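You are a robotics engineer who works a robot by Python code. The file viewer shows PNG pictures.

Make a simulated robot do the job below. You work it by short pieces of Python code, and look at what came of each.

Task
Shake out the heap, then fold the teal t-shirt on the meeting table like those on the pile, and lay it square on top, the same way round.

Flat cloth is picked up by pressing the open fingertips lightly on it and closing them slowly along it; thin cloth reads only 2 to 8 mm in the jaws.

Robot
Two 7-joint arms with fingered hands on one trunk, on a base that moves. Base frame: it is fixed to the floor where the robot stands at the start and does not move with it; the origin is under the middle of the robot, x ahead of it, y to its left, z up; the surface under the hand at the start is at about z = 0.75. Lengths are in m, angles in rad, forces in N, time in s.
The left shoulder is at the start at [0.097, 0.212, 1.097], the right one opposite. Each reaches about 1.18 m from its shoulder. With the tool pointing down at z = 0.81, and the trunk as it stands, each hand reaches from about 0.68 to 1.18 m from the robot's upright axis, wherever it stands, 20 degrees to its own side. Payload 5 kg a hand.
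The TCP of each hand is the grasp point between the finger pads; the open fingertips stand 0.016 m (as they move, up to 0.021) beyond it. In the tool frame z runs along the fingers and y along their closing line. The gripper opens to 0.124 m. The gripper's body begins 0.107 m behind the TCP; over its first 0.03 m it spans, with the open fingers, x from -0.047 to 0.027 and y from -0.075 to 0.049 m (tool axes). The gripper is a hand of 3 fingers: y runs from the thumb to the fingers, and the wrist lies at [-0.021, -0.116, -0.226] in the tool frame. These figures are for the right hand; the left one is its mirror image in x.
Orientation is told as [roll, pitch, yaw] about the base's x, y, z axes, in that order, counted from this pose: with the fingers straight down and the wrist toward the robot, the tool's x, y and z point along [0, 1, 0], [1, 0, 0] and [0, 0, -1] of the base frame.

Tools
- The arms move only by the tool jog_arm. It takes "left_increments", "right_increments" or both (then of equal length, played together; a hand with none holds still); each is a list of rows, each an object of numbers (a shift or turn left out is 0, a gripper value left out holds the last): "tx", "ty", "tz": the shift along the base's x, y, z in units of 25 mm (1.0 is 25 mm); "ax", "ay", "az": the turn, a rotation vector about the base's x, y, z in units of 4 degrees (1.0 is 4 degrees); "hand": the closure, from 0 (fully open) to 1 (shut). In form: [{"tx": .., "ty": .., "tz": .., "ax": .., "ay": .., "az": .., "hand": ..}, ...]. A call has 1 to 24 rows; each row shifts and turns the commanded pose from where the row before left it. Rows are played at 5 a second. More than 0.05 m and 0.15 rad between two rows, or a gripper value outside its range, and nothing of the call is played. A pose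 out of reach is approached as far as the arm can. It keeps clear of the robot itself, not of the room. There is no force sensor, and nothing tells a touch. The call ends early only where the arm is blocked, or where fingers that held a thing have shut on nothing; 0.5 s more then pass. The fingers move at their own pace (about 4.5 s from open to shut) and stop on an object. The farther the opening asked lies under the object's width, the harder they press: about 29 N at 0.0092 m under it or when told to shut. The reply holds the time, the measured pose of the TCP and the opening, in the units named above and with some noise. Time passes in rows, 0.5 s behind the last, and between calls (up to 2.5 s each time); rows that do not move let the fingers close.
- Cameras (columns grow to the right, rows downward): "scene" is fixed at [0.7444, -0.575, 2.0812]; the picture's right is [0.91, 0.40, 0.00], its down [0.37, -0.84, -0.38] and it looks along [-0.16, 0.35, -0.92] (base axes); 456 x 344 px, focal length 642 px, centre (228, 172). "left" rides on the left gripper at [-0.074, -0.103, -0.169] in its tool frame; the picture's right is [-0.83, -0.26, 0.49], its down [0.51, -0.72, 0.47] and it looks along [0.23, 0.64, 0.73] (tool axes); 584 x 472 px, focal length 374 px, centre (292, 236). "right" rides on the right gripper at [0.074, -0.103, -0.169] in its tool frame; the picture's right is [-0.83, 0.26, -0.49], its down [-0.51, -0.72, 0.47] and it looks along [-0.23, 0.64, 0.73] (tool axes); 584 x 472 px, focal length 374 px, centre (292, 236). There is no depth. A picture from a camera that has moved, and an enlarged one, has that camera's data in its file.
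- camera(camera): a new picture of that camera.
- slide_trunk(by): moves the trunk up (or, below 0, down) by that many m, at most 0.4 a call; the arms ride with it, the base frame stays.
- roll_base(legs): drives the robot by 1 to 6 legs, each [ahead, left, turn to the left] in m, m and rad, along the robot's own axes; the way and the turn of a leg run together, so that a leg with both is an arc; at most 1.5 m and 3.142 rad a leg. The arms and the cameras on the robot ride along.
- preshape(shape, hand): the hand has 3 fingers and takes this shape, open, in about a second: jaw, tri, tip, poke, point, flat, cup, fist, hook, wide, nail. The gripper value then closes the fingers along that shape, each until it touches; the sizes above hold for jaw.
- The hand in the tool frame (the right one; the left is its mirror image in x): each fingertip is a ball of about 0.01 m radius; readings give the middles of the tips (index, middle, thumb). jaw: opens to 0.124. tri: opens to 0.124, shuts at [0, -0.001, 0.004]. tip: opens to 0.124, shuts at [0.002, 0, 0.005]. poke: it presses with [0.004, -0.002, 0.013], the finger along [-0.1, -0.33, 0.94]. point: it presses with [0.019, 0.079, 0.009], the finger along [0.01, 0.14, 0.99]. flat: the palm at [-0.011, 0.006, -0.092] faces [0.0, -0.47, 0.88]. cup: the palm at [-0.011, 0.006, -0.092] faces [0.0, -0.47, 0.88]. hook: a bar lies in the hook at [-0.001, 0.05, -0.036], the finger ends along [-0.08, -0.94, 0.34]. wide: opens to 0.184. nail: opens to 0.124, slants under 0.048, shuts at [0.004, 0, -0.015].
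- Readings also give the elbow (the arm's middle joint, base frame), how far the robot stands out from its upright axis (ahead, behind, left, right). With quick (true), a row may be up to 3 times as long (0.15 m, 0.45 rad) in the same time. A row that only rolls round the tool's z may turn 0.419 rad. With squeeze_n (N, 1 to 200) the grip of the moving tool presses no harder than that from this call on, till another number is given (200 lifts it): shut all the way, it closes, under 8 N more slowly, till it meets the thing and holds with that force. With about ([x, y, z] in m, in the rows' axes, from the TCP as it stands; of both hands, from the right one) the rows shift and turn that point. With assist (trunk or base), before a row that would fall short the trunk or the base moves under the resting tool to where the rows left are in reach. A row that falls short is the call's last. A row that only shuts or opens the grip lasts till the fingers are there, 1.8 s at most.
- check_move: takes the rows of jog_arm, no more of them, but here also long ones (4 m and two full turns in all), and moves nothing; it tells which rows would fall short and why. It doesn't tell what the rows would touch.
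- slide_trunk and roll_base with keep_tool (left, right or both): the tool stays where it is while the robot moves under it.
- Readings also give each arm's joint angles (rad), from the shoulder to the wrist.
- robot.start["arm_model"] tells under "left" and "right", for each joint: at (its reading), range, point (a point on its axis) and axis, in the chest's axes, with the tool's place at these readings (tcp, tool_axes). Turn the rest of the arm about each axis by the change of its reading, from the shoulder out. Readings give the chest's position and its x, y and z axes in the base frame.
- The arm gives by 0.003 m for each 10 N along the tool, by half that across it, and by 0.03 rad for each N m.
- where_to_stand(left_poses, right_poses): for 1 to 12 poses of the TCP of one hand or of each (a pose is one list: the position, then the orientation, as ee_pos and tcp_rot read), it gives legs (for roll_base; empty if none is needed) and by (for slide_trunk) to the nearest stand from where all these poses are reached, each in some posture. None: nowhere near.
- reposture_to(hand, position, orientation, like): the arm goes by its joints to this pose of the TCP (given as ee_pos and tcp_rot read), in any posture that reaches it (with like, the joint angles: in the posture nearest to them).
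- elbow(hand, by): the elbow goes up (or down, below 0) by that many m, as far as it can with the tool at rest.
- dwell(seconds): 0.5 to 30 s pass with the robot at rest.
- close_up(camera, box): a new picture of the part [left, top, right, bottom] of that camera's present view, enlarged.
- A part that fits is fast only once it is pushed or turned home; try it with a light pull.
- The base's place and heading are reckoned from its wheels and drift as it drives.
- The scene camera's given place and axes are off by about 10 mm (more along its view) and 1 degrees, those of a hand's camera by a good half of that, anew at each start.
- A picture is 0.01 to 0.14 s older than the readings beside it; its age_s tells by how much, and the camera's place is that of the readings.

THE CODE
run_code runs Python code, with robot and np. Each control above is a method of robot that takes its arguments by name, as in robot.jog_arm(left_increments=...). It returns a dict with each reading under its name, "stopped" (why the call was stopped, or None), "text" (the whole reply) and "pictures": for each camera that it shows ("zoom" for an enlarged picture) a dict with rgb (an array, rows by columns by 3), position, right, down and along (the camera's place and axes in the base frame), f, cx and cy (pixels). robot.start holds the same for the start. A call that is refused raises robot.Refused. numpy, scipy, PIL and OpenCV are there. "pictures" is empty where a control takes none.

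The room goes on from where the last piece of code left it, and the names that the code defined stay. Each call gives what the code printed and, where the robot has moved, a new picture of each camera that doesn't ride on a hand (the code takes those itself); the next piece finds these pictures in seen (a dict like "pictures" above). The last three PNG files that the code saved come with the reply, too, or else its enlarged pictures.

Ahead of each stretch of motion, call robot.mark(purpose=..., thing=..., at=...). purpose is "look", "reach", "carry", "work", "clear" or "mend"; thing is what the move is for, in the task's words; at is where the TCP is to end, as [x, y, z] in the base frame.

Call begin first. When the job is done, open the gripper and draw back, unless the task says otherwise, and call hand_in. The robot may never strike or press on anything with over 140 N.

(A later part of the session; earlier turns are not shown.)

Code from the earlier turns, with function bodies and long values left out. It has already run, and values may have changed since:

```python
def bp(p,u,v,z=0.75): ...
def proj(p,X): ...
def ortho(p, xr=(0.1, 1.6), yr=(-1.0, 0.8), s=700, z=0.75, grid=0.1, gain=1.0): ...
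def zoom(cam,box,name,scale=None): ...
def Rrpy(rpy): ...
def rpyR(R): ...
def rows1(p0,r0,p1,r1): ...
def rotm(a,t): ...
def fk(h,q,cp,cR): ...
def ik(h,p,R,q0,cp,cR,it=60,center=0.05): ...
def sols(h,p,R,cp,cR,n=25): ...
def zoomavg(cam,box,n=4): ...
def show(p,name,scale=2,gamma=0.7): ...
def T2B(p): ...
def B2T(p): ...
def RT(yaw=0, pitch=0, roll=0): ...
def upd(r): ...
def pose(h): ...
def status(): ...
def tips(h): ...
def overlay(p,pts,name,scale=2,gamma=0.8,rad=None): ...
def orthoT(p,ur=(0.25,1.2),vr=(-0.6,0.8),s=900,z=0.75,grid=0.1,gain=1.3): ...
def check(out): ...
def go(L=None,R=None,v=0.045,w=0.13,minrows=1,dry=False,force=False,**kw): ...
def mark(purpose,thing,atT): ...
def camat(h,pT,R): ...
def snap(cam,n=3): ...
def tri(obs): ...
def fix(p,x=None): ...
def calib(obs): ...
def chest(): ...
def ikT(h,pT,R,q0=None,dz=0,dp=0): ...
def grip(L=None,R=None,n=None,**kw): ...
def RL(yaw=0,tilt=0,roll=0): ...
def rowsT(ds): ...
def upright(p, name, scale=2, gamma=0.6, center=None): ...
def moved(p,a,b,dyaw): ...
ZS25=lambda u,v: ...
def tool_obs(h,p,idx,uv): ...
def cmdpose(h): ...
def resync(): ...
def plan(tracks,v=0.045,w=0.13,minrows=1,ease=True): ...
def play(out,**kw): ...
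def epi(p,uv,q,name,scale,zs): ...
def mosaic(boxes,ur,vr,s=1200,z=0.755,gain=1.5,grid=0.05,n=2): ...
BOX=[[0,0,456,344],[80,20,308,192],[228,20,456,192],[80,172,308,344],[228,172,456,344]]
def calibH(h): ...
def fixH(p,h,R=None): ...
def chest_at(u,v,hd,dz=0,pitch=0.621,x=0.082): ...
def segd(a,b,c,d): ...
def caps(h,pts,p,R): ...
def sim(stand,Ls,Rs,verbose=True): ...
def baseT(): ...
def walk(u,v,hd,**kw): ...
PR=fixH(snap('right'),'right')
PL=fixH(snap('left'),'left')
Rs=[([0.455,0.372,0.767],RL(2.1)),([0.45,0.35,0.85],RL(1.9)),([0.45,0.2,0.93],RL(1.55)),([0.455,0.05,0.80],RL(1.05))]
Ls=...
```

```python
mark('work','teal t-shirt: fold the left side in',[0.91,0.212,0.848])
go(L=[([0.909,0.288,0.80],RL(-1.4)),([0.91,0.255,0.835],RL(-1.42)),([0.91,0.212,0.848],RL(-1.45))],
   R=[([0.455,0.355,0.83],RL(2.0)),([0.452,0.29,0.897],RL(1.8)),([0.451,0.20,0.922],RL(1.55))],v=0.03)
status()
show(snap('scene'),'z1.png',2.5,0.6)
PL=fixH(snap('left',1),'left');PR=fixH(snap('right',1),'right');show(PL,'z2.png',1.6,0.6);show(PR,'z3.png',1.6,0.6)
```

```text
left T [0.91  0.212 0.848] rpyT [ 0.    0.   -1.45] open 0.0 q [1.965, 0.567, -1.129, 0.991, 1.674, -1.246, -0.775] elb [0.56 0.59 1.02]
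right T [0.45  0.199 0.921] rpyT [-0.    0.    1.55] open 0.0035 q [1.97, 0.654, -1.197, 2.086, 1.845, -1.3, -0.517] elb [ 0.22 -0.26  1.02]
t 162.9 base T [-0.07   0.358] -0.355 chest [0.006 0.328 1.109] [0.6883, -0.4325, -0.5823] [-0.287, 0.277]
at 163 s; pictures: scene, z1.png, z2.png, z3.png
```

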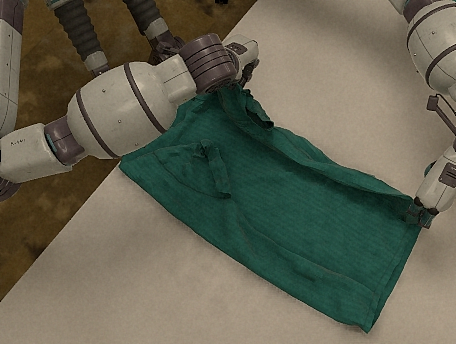

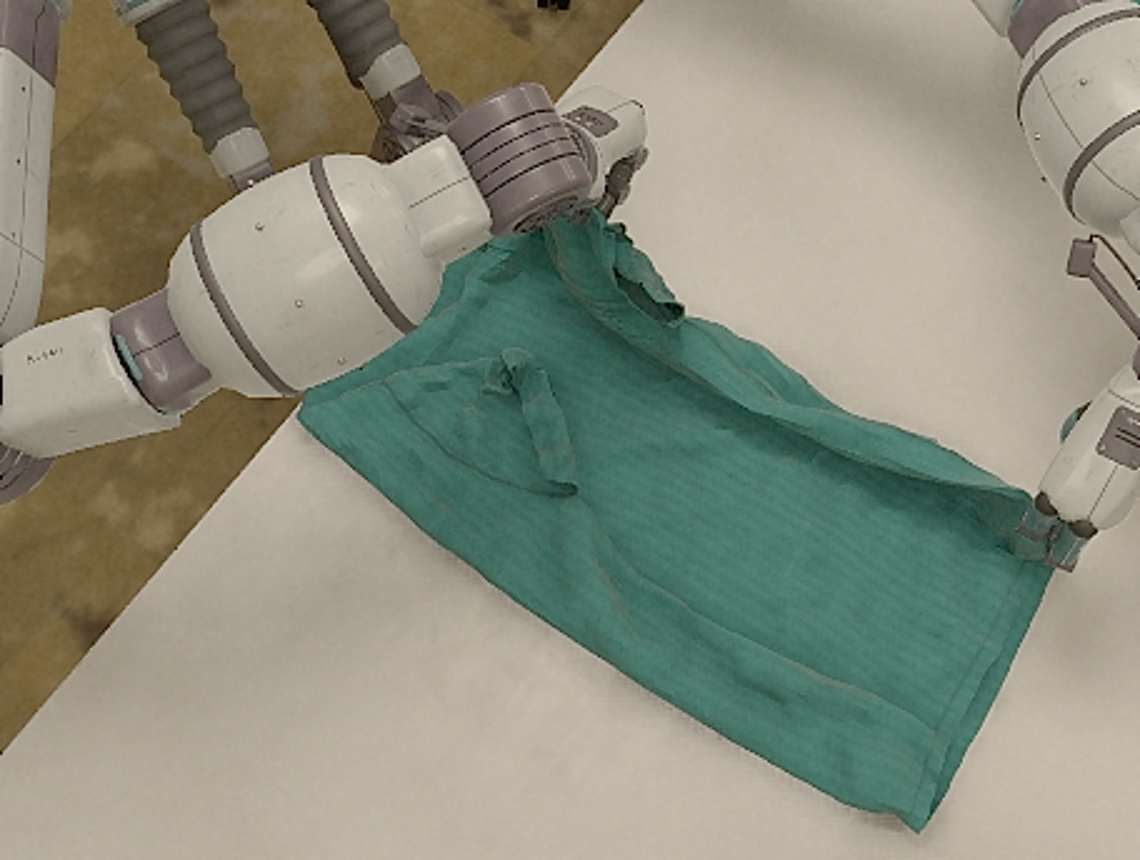

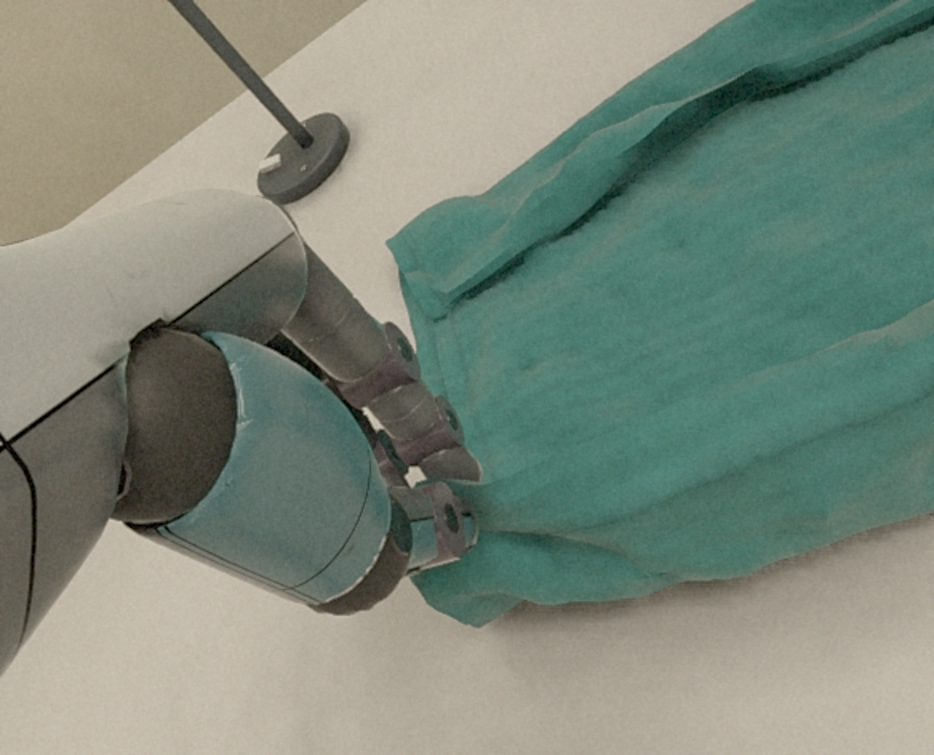

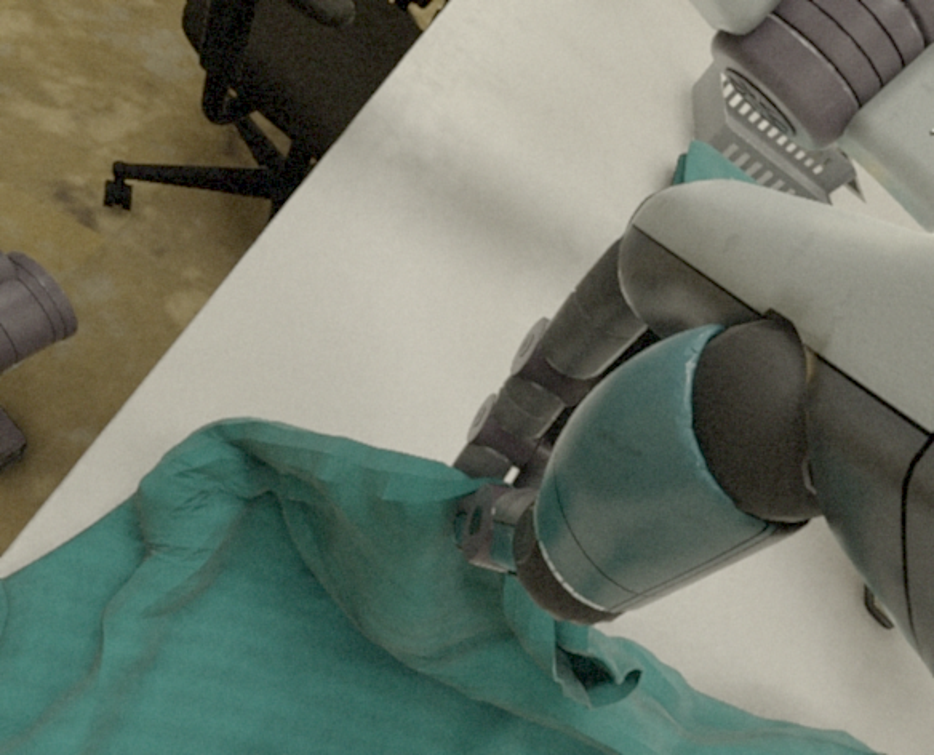

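```python
mark('work','teal t-shirt: fold the left side in',[0.91,0.15,0.787])
go(L=[([0.91,0.175,0.822],RL(-1.45)),([0.91,0.15,0.787],RL(-1.45))],
   R=[([0.451,0.115,0.872],RL(1.3)),([0.453,0.065,0.808],RL(1.1))],v=0.026)
status()
mosaic(BOX,(0.25,1.05),(-0.35,0.5),1300,z=0.76).save('z1.png')
PL=fixH(snap('left',1),'left');PR=fixH(snap('right',1),'right');show(PL,'z2.png',1.6,0.6);show(PR,'z3.png',1.6,0.6)
```

```text
left T [0.91  0.15  0.788] rpyT [ 0.    0.   -1.45] open 0.0 q [1.925, 0.443, -1.145, 0.873, 1.639, -1.171, -0.805] elb [0.56 0.53 0.99]
right T [0.453 0.064 0.807] rpyT [0.   0.01 1.1 ] open 0.0035 q [1.789, 0.972, -1.243, 2.136, 1.604, -1.079, -0.382] elb [ 0.08 -0.33  0.99]
t 165.2 base T [-0.07   0.358] -0.355 chest [0.006 0.328 1.109] [0.6885, -0.4325, -0.5822] [-0.287, 0.277]
at 166 s; pictures: scene, z1.png, z2.png, z3.png
```

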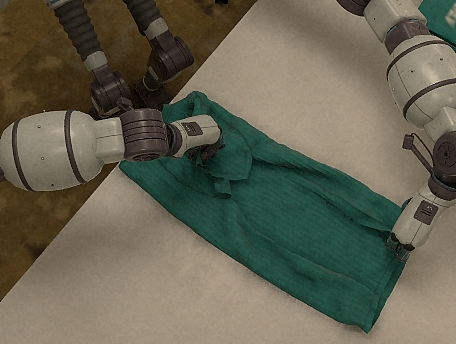

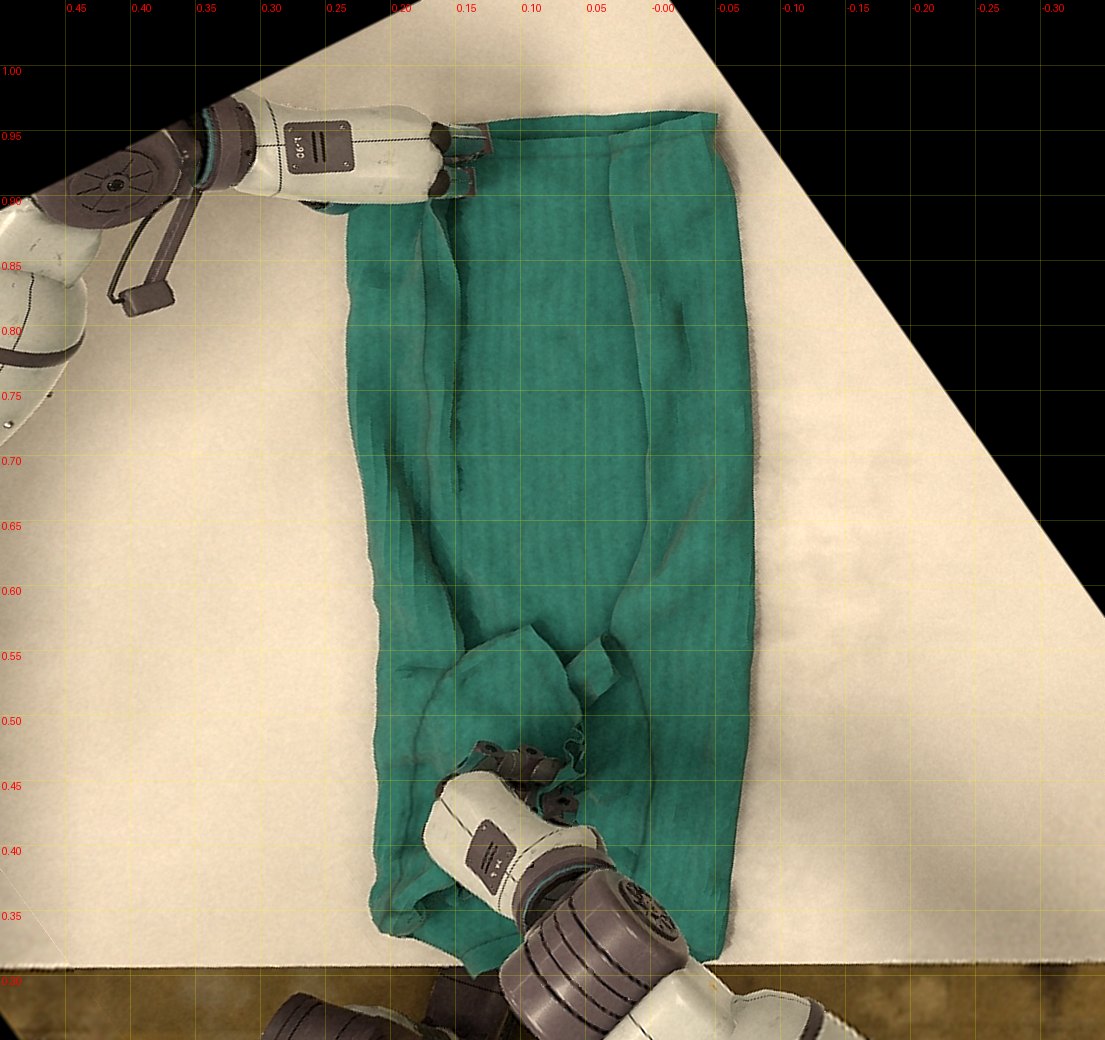

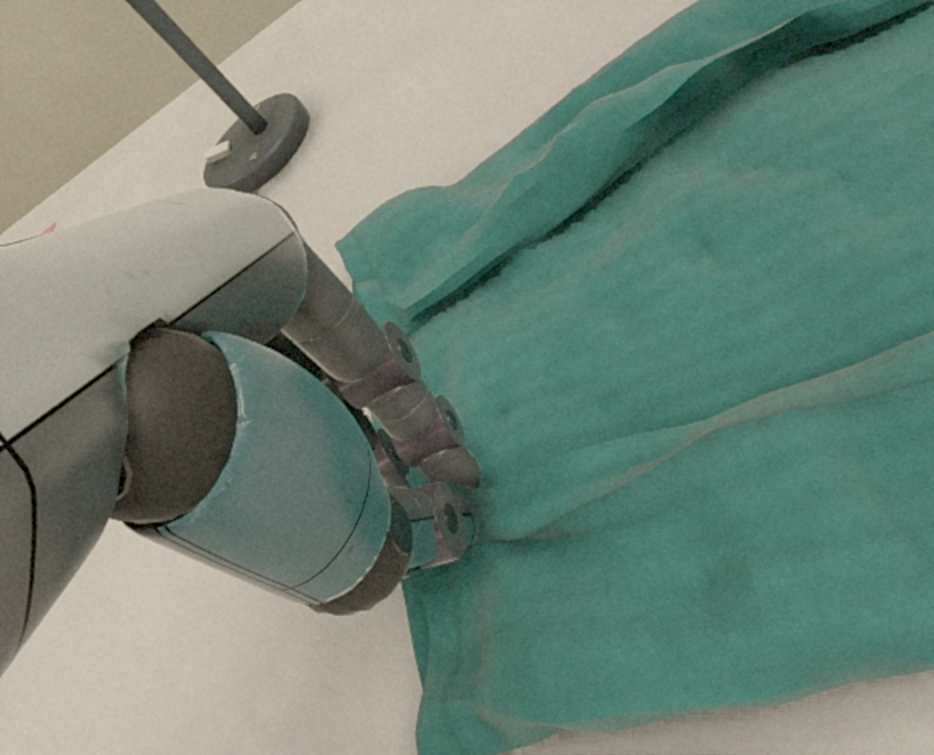

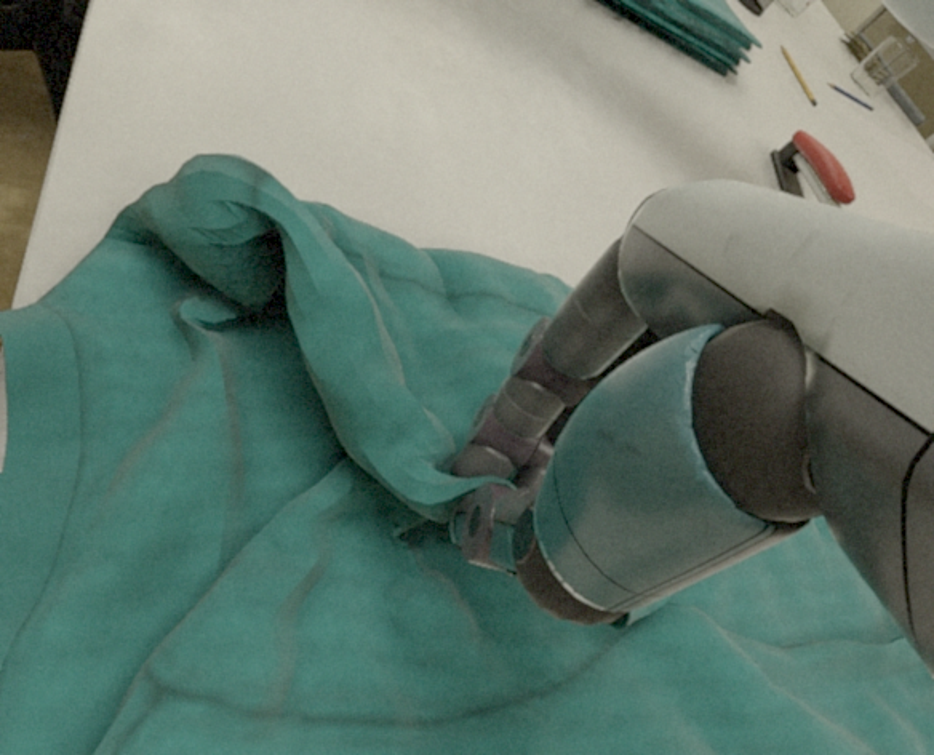

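```python
mark('work','teal t-shirt: fold the left side in',[0.912,0.102,0.783])
go(L=[([0.912,0.125,0.79],RL(-1.47)),([0.912,0.102,0.783],RL(-1.5))],
   R=[([0.455,0.052,0.808],RL(1.1)),([0.457,0.04,0.80],RL(1.1))],v=0.015)
status()
mosaic(BOX,(0.25,1.05),(-0.35,0.5),1300,z=0.765).save('z1.png')
PL=fixH(snap('left',1),'left');PR=fixH(snap('right',1),'right');show(PL,'z2.png',1.6,0.6);show(PR,'z3.png',1.6,0.6)
```

```text
left T [0.912 0.102 0.784] rpyT [ 0.  -0.  -1.5] open 0.0 q [1.95, 0.321, -1.129, 0.714, 1.637, -1.19, -0.894] elb [0.56 0.47 1.  ]
right T [0.456 0.039 0.8  ] rpyT [0.  0.  1.1] open 0.0035 q [1.772, 0.998, -1.23, 2.103, 1.635, -1.079, -0.456] elb [ 0.06 -0.33  0.99]
t 167.3 base T [-0.07   0.358] -0.355 chest [0.006 0.328 1.109] [0.6885, -0.4327, -0.5821] [-0.287, 0.277]
at 173 s; pictures: scene, z1.png, z2.png, z3.png
```

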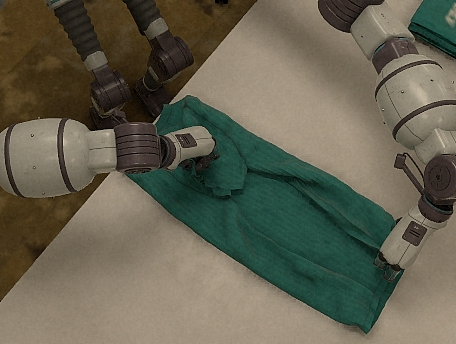

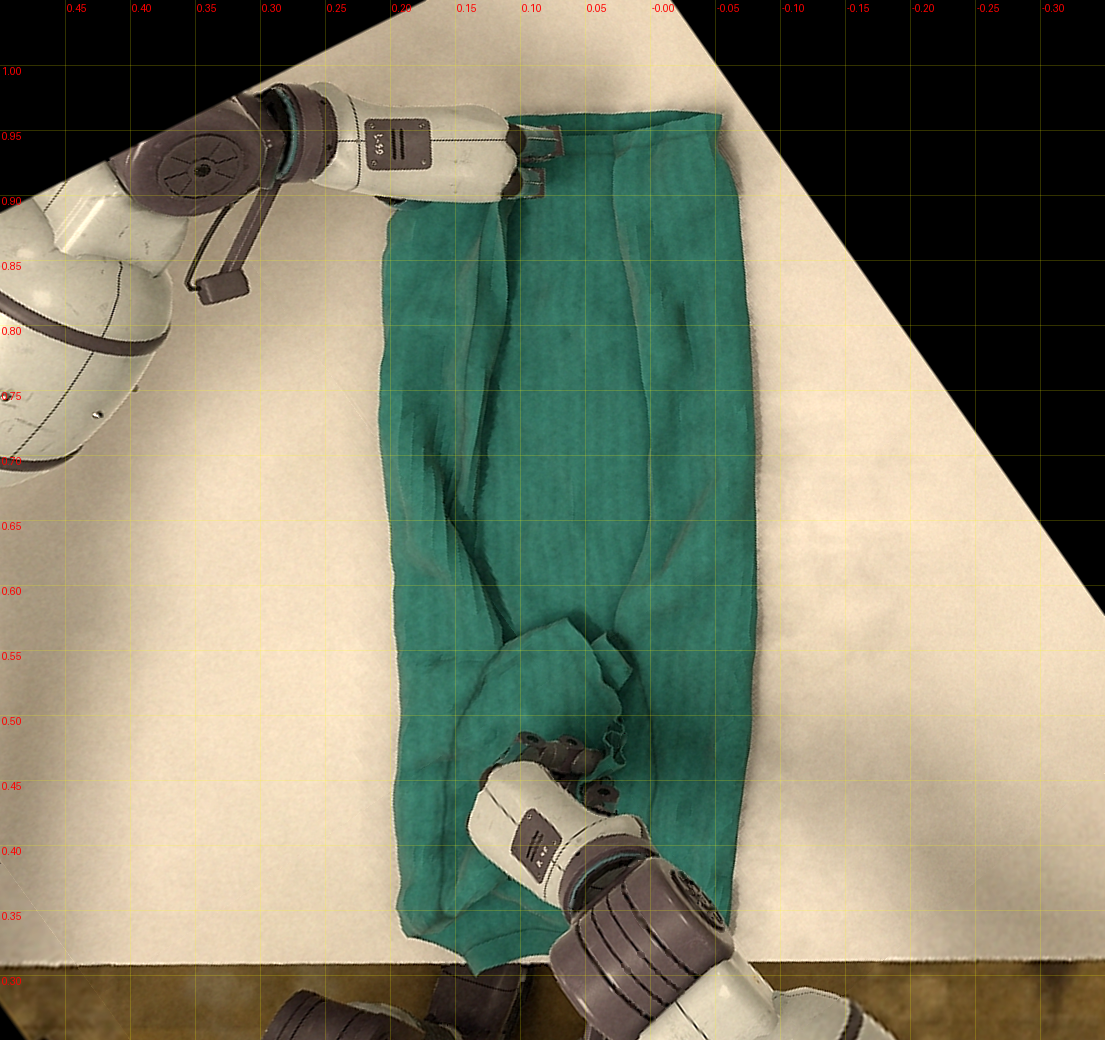

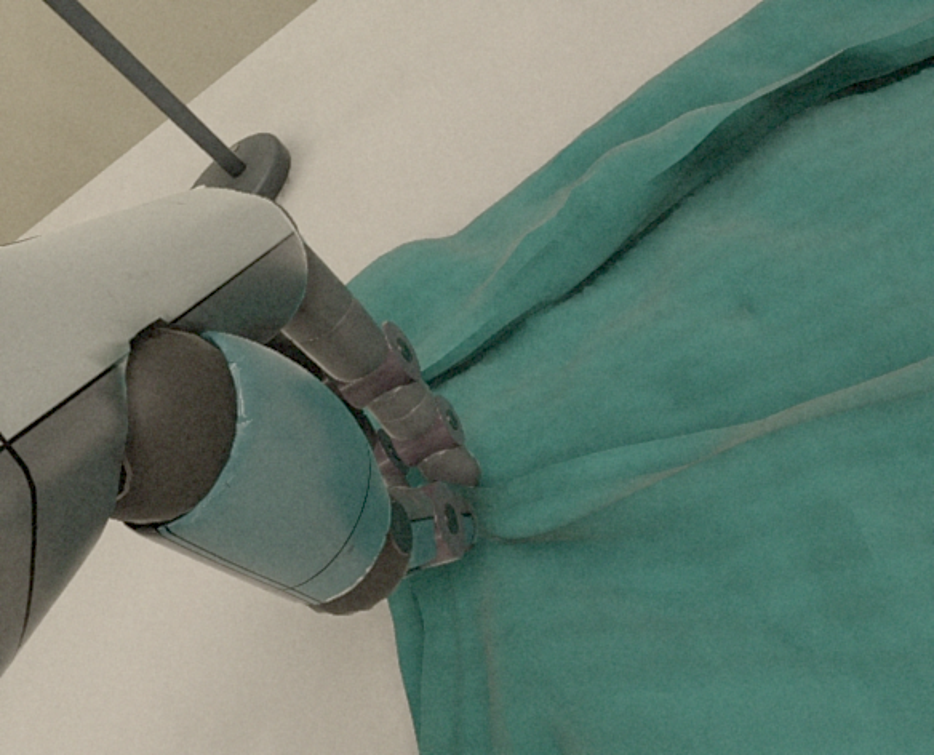

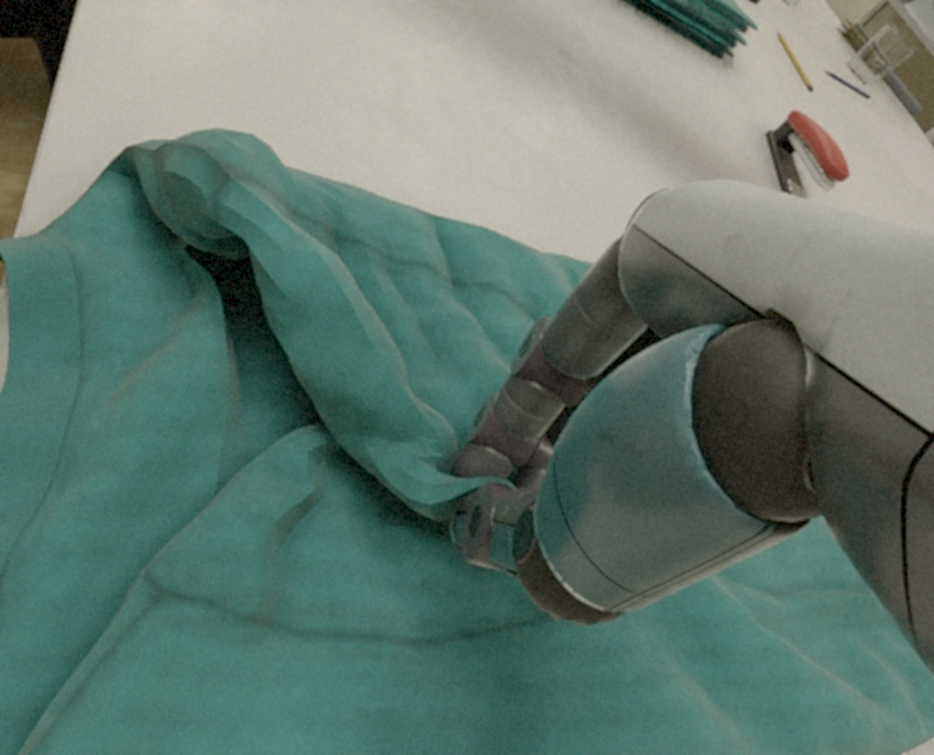

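```python
mark('clear','teal t-shirt',[0.912,0.11,0.86])
go(L=[([0.912,0.101,0.779],None)],R=[([0.456,0.039,0.794],None)])
grip(L=0.76,R=0.76,n=1)
mark('reach','hem of the teal t-shirt',[0.80,0.24,0.93])
go(L=[([0.912,0.105,0.84],None,0.68),([0.80,0.30,0.93],RL(-0.9),0.55)],R=[([0.456,0.036,0.855],None,0.68),([0.55,-0.16,0.95],RL(0.5),0.55)],v=0.04)
status()
```

```text
left T [0.8   0.301 0.931] rpyT [-0.    0.   -0.91] open 0.0545 q [1.997, 0.955, -1.178, 1.696, 1.384, -1.176, 0.168] elb [0.51 0.76 1.05]
right T [ 0.549 -0.161  0.949] rpyT [-0.   0.   0.5] open 0.0545 q [1.986, 1.072, -1.136, 1.799, 1.63, -1.203, -0.164] elb [ 0.04 -0.35  1.06]
t 178.5 base T [-0.07   0.358] -0.355 chest [0.006 0.328 1.109] [0.6884, -0.4325, -0.5822] [-0.287, 0.277]
at 179 s; pictures: scene
```

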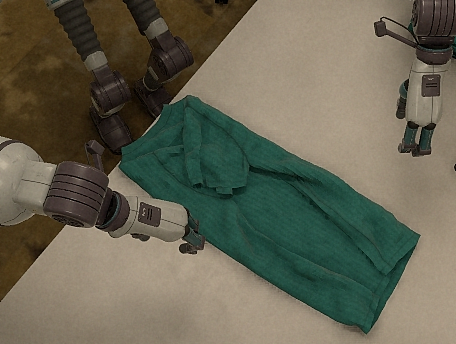

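```python
mosaic(BOX,(0.25,1.05),(-0.25,0.4),1400,z=0.765).save('z1.png')
ZS=fix(zoomavg('scene',[110,80,290,216],3));show(ZS,'z2.png',2.5,0.5)
PL=fixH(snap('left'),'left');show(PL,'z3.png',2,0.6)
```

```text
at 179 s; pictures: z1.png, z2.png, z3.png
```

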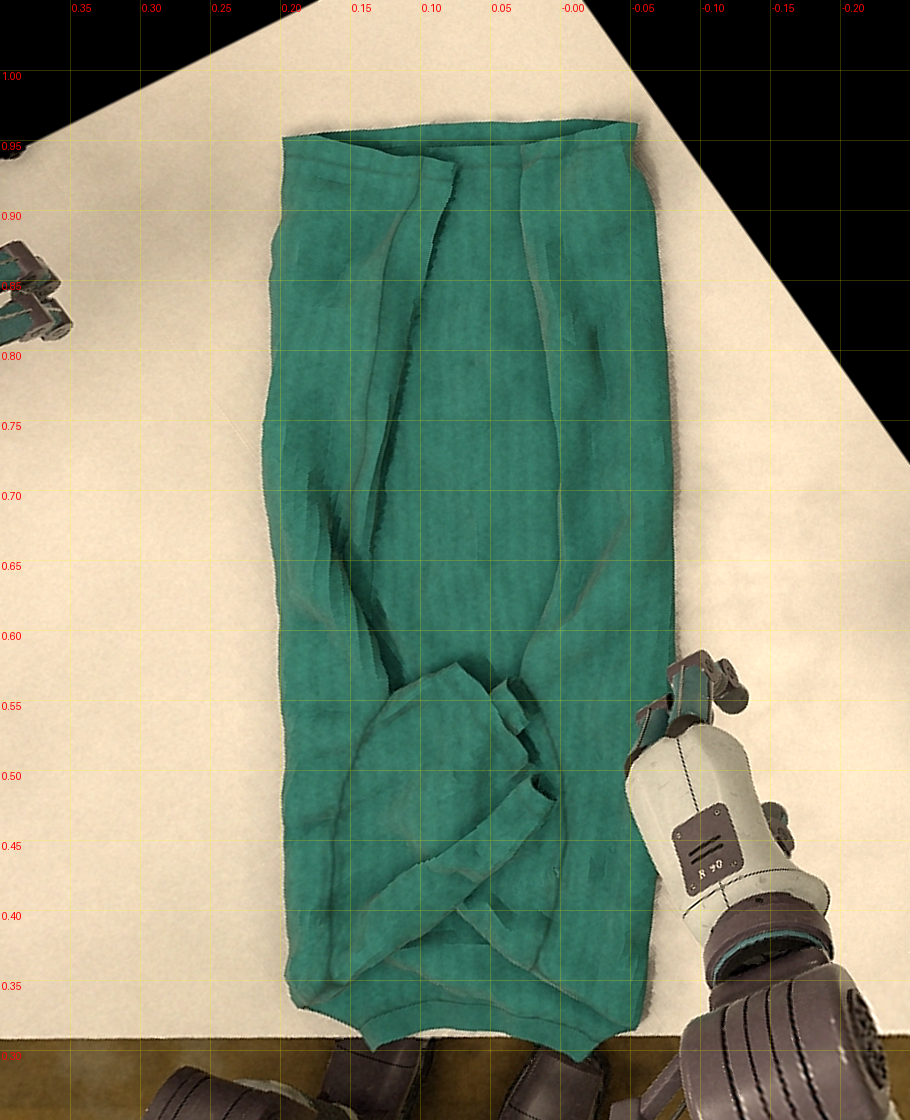

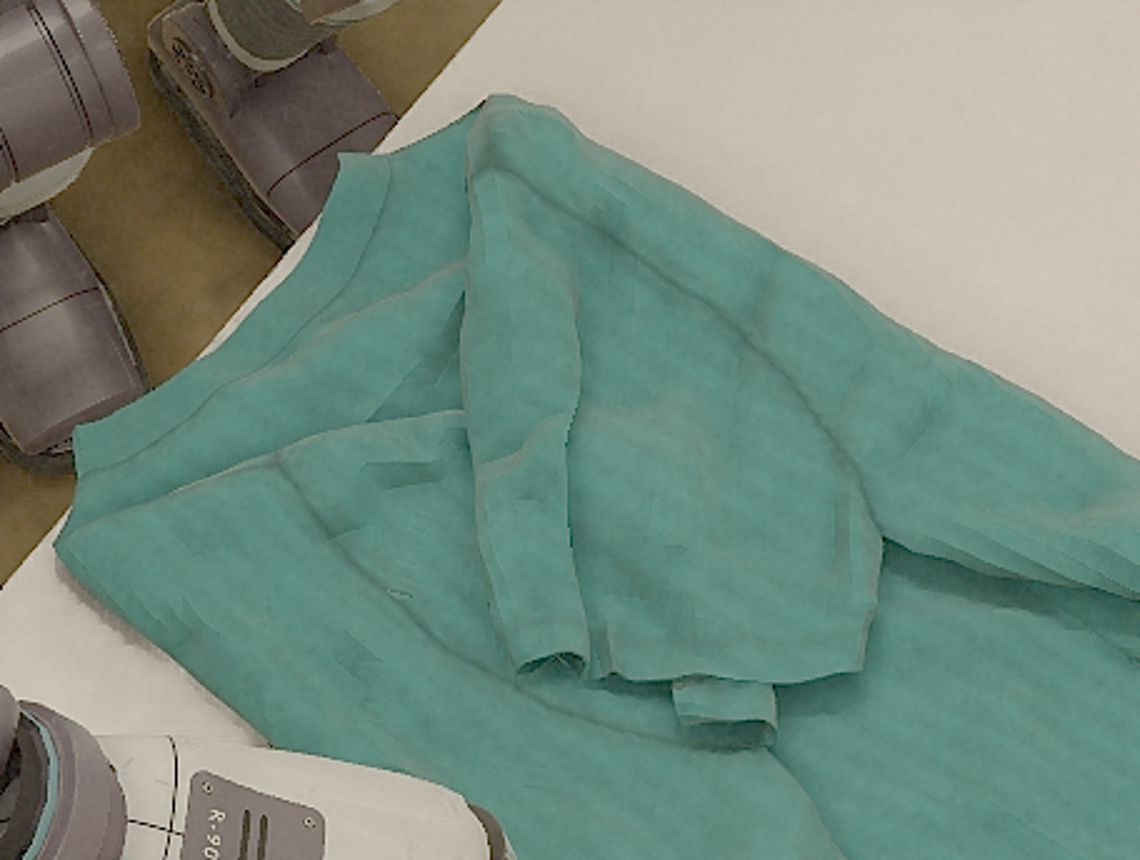

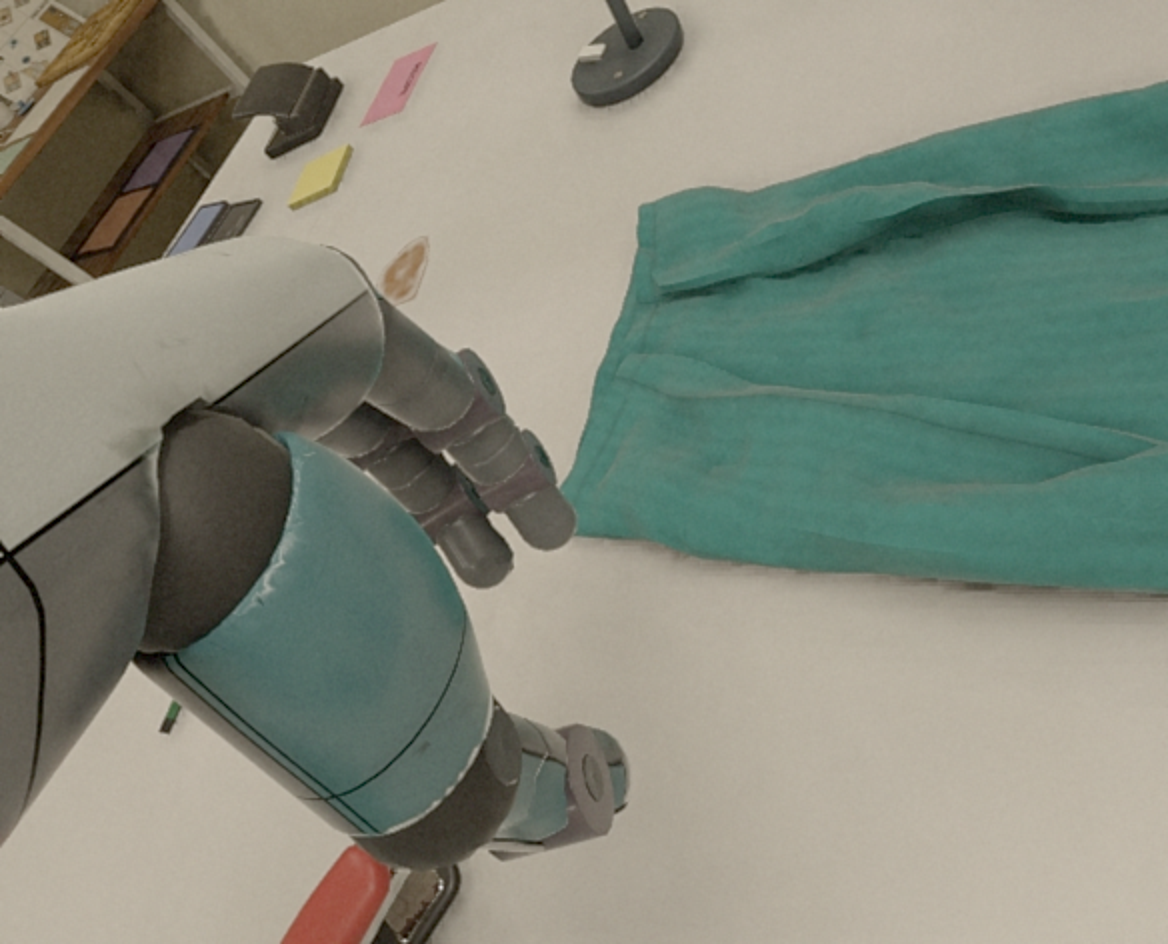

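```python
mark('reach','hem of the teal t-shirt',[0.93,-0.025,0.86])
walk(-0.08,0.072,0.0);status()
go(L=[([0.925,0.17,0.86],RL(-0.33),0.55)],R=[([0.93,-0.028,0.86],RL(0.33),0.55)]);status()
PL=fixH(snap('left'),'left');PR=fixH(snap('right'),'right');show(PL,'z1.png',1.6,0.6)
orthoT(PL,(0.85,1.08),(-0.12,0.28),2400,z=0.76,grid=0.02,gain=1.4).save('z2.png')
orthoT(PR,(0.85,1.08),(-0.12,0.28),2400,z=0.76,grid=0.02,gain=1.4).save('z3.png')
```

```text
left T [0.754 0.326 0.931] rpyT [-0.    0.   -0.55] open 0.0545 q [1.997, 0.956, -1.178, 1.698, 1.384, -1.176, 0.169] elb [0.32 0.66 1.05]
right T [ 0.68  -0.195  0.95 ] rpyT [-0.    0.    0.86] open 0.0545 q [1.986, 1.072, -1.136, 1.798, 1.63, -1.204, -0.164] elb [ 0.27 -0.54  1.06]
t 181.7 base T [-0.082  0.073] 0.0 chest [0.001 0.075 1.109] [0.7958, -0.1669, -0.582] [-0.287, 0.277]
left T [0.926 0.169 0.859] rpyT [ 0.    0.   -0.33] open 0.0548 q [2.019, 0.463, -1.269, 1.162, 1.117, -1.105, 0.368] elb [0.46 0.47 1.03]
right T [ 0.931 -0.029  0.859] rpyT [ 0.   -0.    0.33] open 0.0545 q [2.028, 0.464, -1.283, 1.145, 1.134, -1.086, 0.354] elb [ 0.46 -0.32  1.03]
t 184.4 base T [-0.082  0.073] 0.0 chest [0.001 0.074 1.109] [0.7955, -0.1665, -0.5826] [-0.287, 0.277]
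at 184 s; pictures: scene, z1.png, z2.png, z3.png
```

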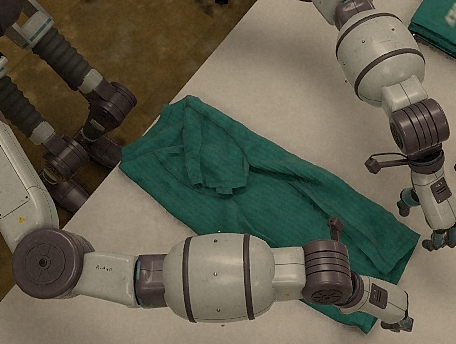

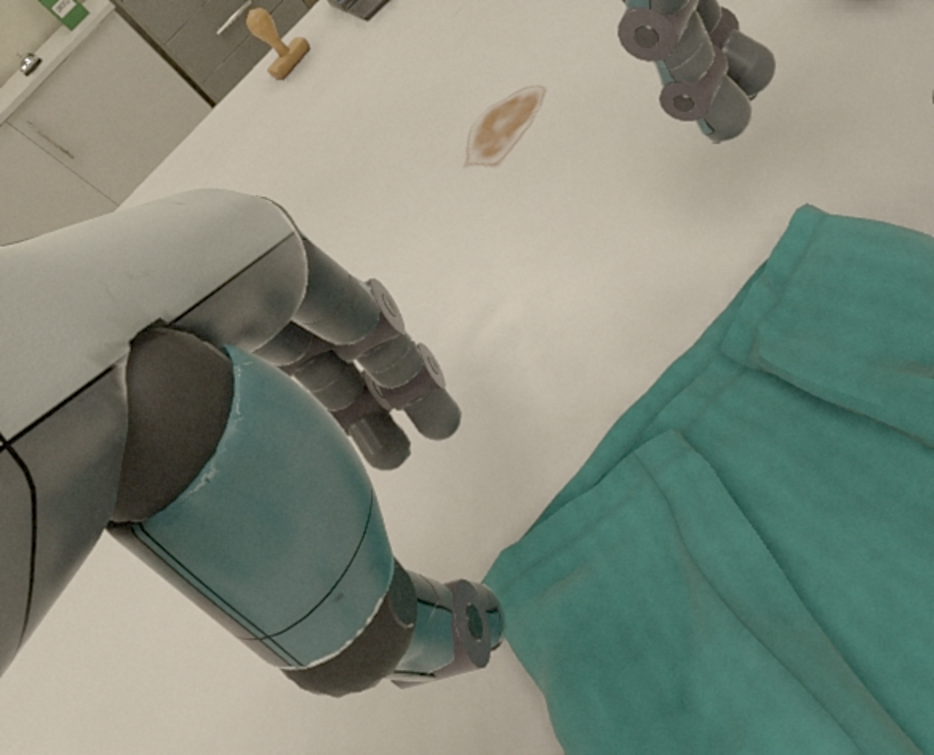

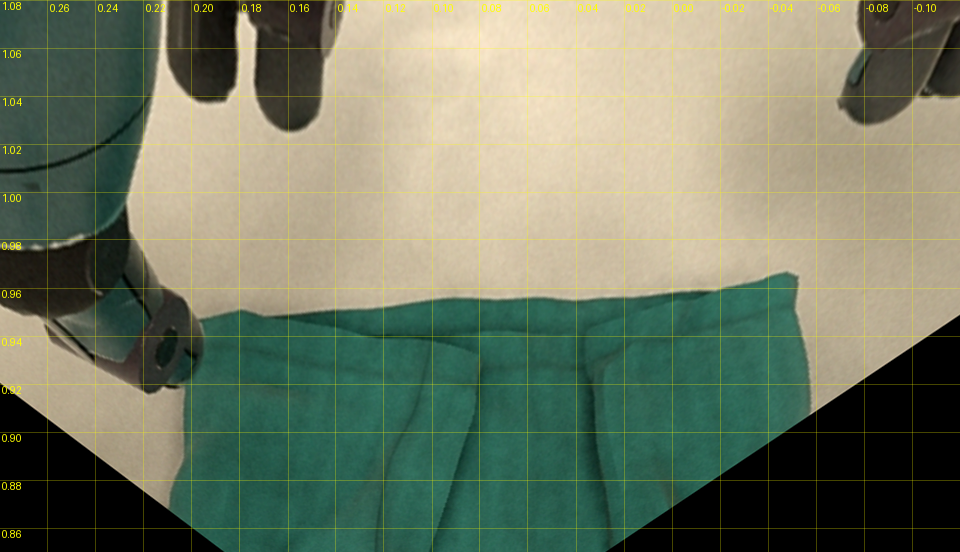

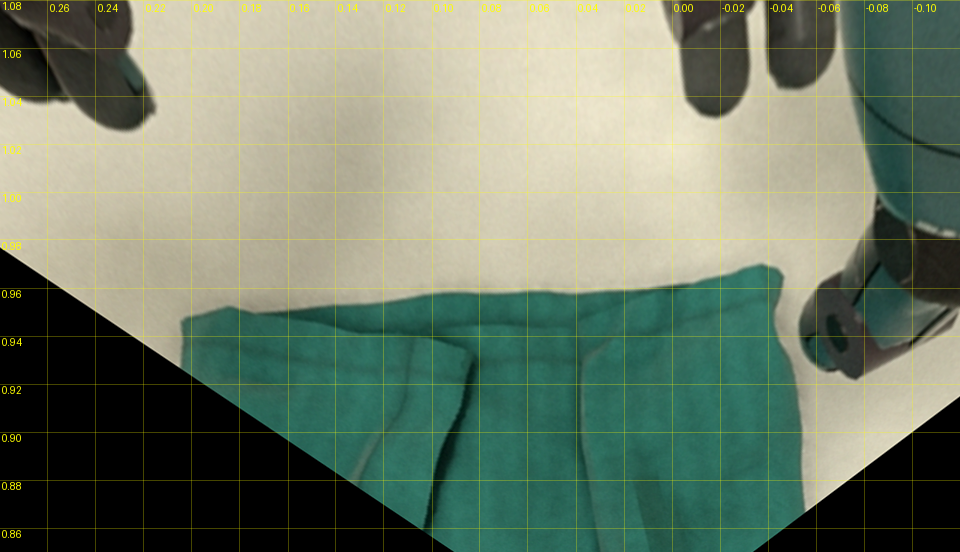

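```python
mark('reach','hem of the teal t-shirt',[0.948,-0.018,0.766])
go(L=[([0.937,0.172,0.80],RL(-0.3,-0.05)),([0.937,0.172,0.766],RL(-0.3,-0.06))],R=[([0.948,-0.018,0.80],RL(0.3,-0.05)),([0.948,-0.018,0.767],RL(0.3,-0.06))],v=0.025)
status()
show(zoomavg('left',[220,200,460,440],1),'z1.png',1.3,0.6)
go(L=[([0.934,0.173,0.766],None,1.0)],R=[([0.945,-0.019,0.767],None,1.0)],minrows=11)
play({h:[dict(hand=1.0,tz=0.004)]*3 for h in ['left','right']})
status()
show(zoomavg('left',[220,200,460,440],1),'z2.png',1.5,0.6);show(zoomavg('right',[124,200,364,440],1),'z3.png',1.5,0.6)
```

```text
left T [0.937 0.171 0.766] rpyT [-0.    0.06 -0.3 ] open 0.0548 q [1.948, 0.403, -1.307, 1.026, 1.11, -1.033, 0.34] elb [0.46 0.44 1.  ]
right T [ 0.949 -0.018  0.768] rpyT [0.   0.05 0.3 ] open 0.0548 q [1.965, 0.367, -1.321, 0.962, 1.131, -1.014, 0.314] elb [ 0.47 -0.28  1.  ]
t 185.7 base T [-0.082  0.073] 0.0 chest [0.    0.074 1.109] [0.7963, -0.1667, -0.5815] [-0.287, 0.277]
left T [0.935 0.172 0.766] rpyT [-0.    0.06 -0.3 ] open 0.0 q [1.946, 0.408, -1.307, 1.037, 1.108, -1.035, 0.346] elb [0.46 0.44 1.  ]
right T [ 0.946 -0.019  0.767] rpyT [0.   0.06 0.3 ] open 0.003 q [1.963, 0.374, -1.323, 0.977, 1.127, -1.021, 0.323] elb [ 0.46 -0.28  1.  ]
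t 191.3 base T [-0.082  0.073] 0.0 chest [0.001 0.074 1.109] [0.796, -0.1666, -0.582] [-0.287, 0.277]
at 192 s; pictures: scene, z1.png, z2.png, z3.png
```

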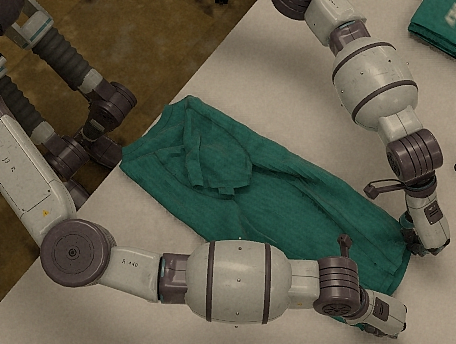

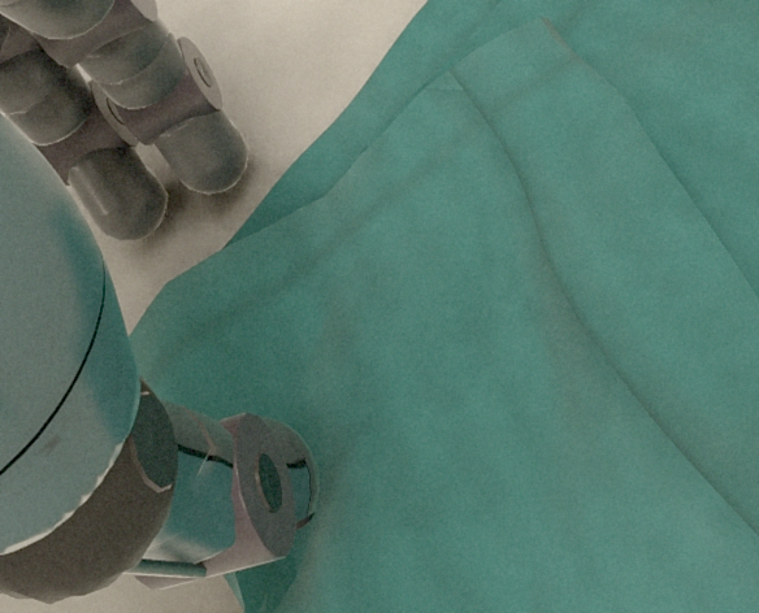

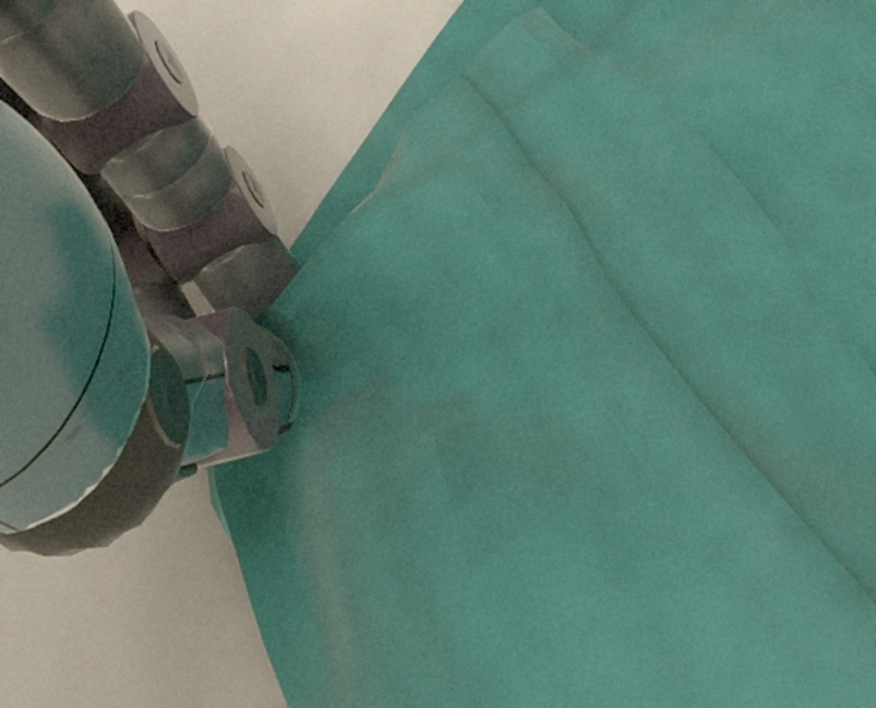

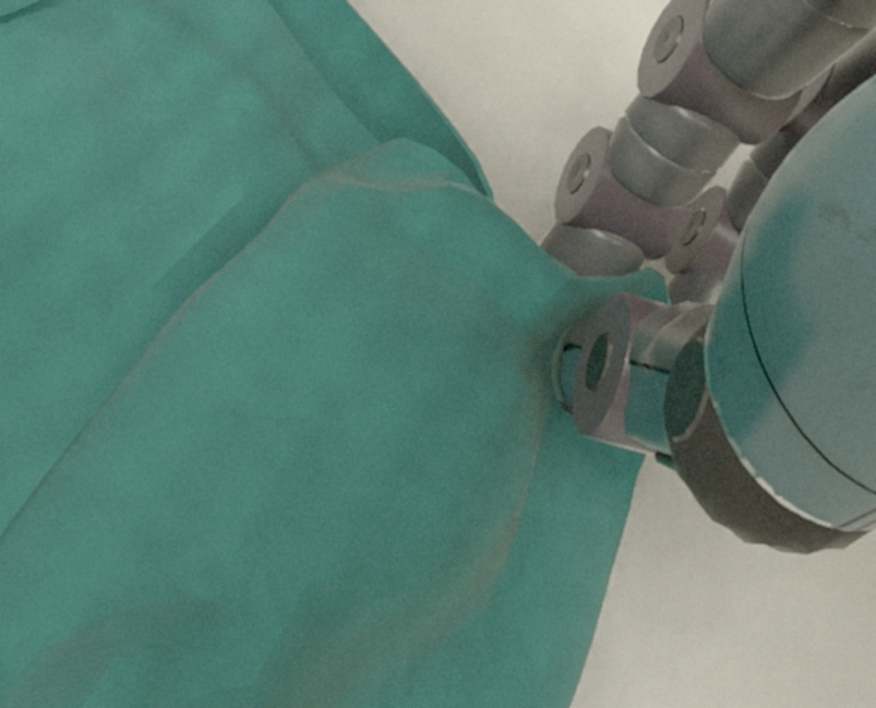

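```python
PR=fixH(snap('right'),'right');uv=proj(PR,T2B([0.935,0.172,0.765]));print(uv)
upright(fixH(zoomavg('right',[max(0,uv[0]-80),max(0,uv[1]-65),uv[0]+80,uv[1]+65],3),'right'),'z1.png',1.7,0.55)
PL=fixH(snap('left'),'left');uv=proj(PL,T2B([0.946,-0.02,0.765]));print(uv)
upright(fixH(zoomavg('left',[uv[0]-80,max(0,uv[1]-65),min(584,uv[0]+80),uv[1]+65],3),'left'),'z2.png',1.7,0.55)
show(zoomavg('scene',[370,200,456,265],2),'z3.png',2,0.55)
```

```text
[20.951 65.489]
[509.65  56.22]
at 192 s; pictures: z1.png, z2.png, z3.png
```

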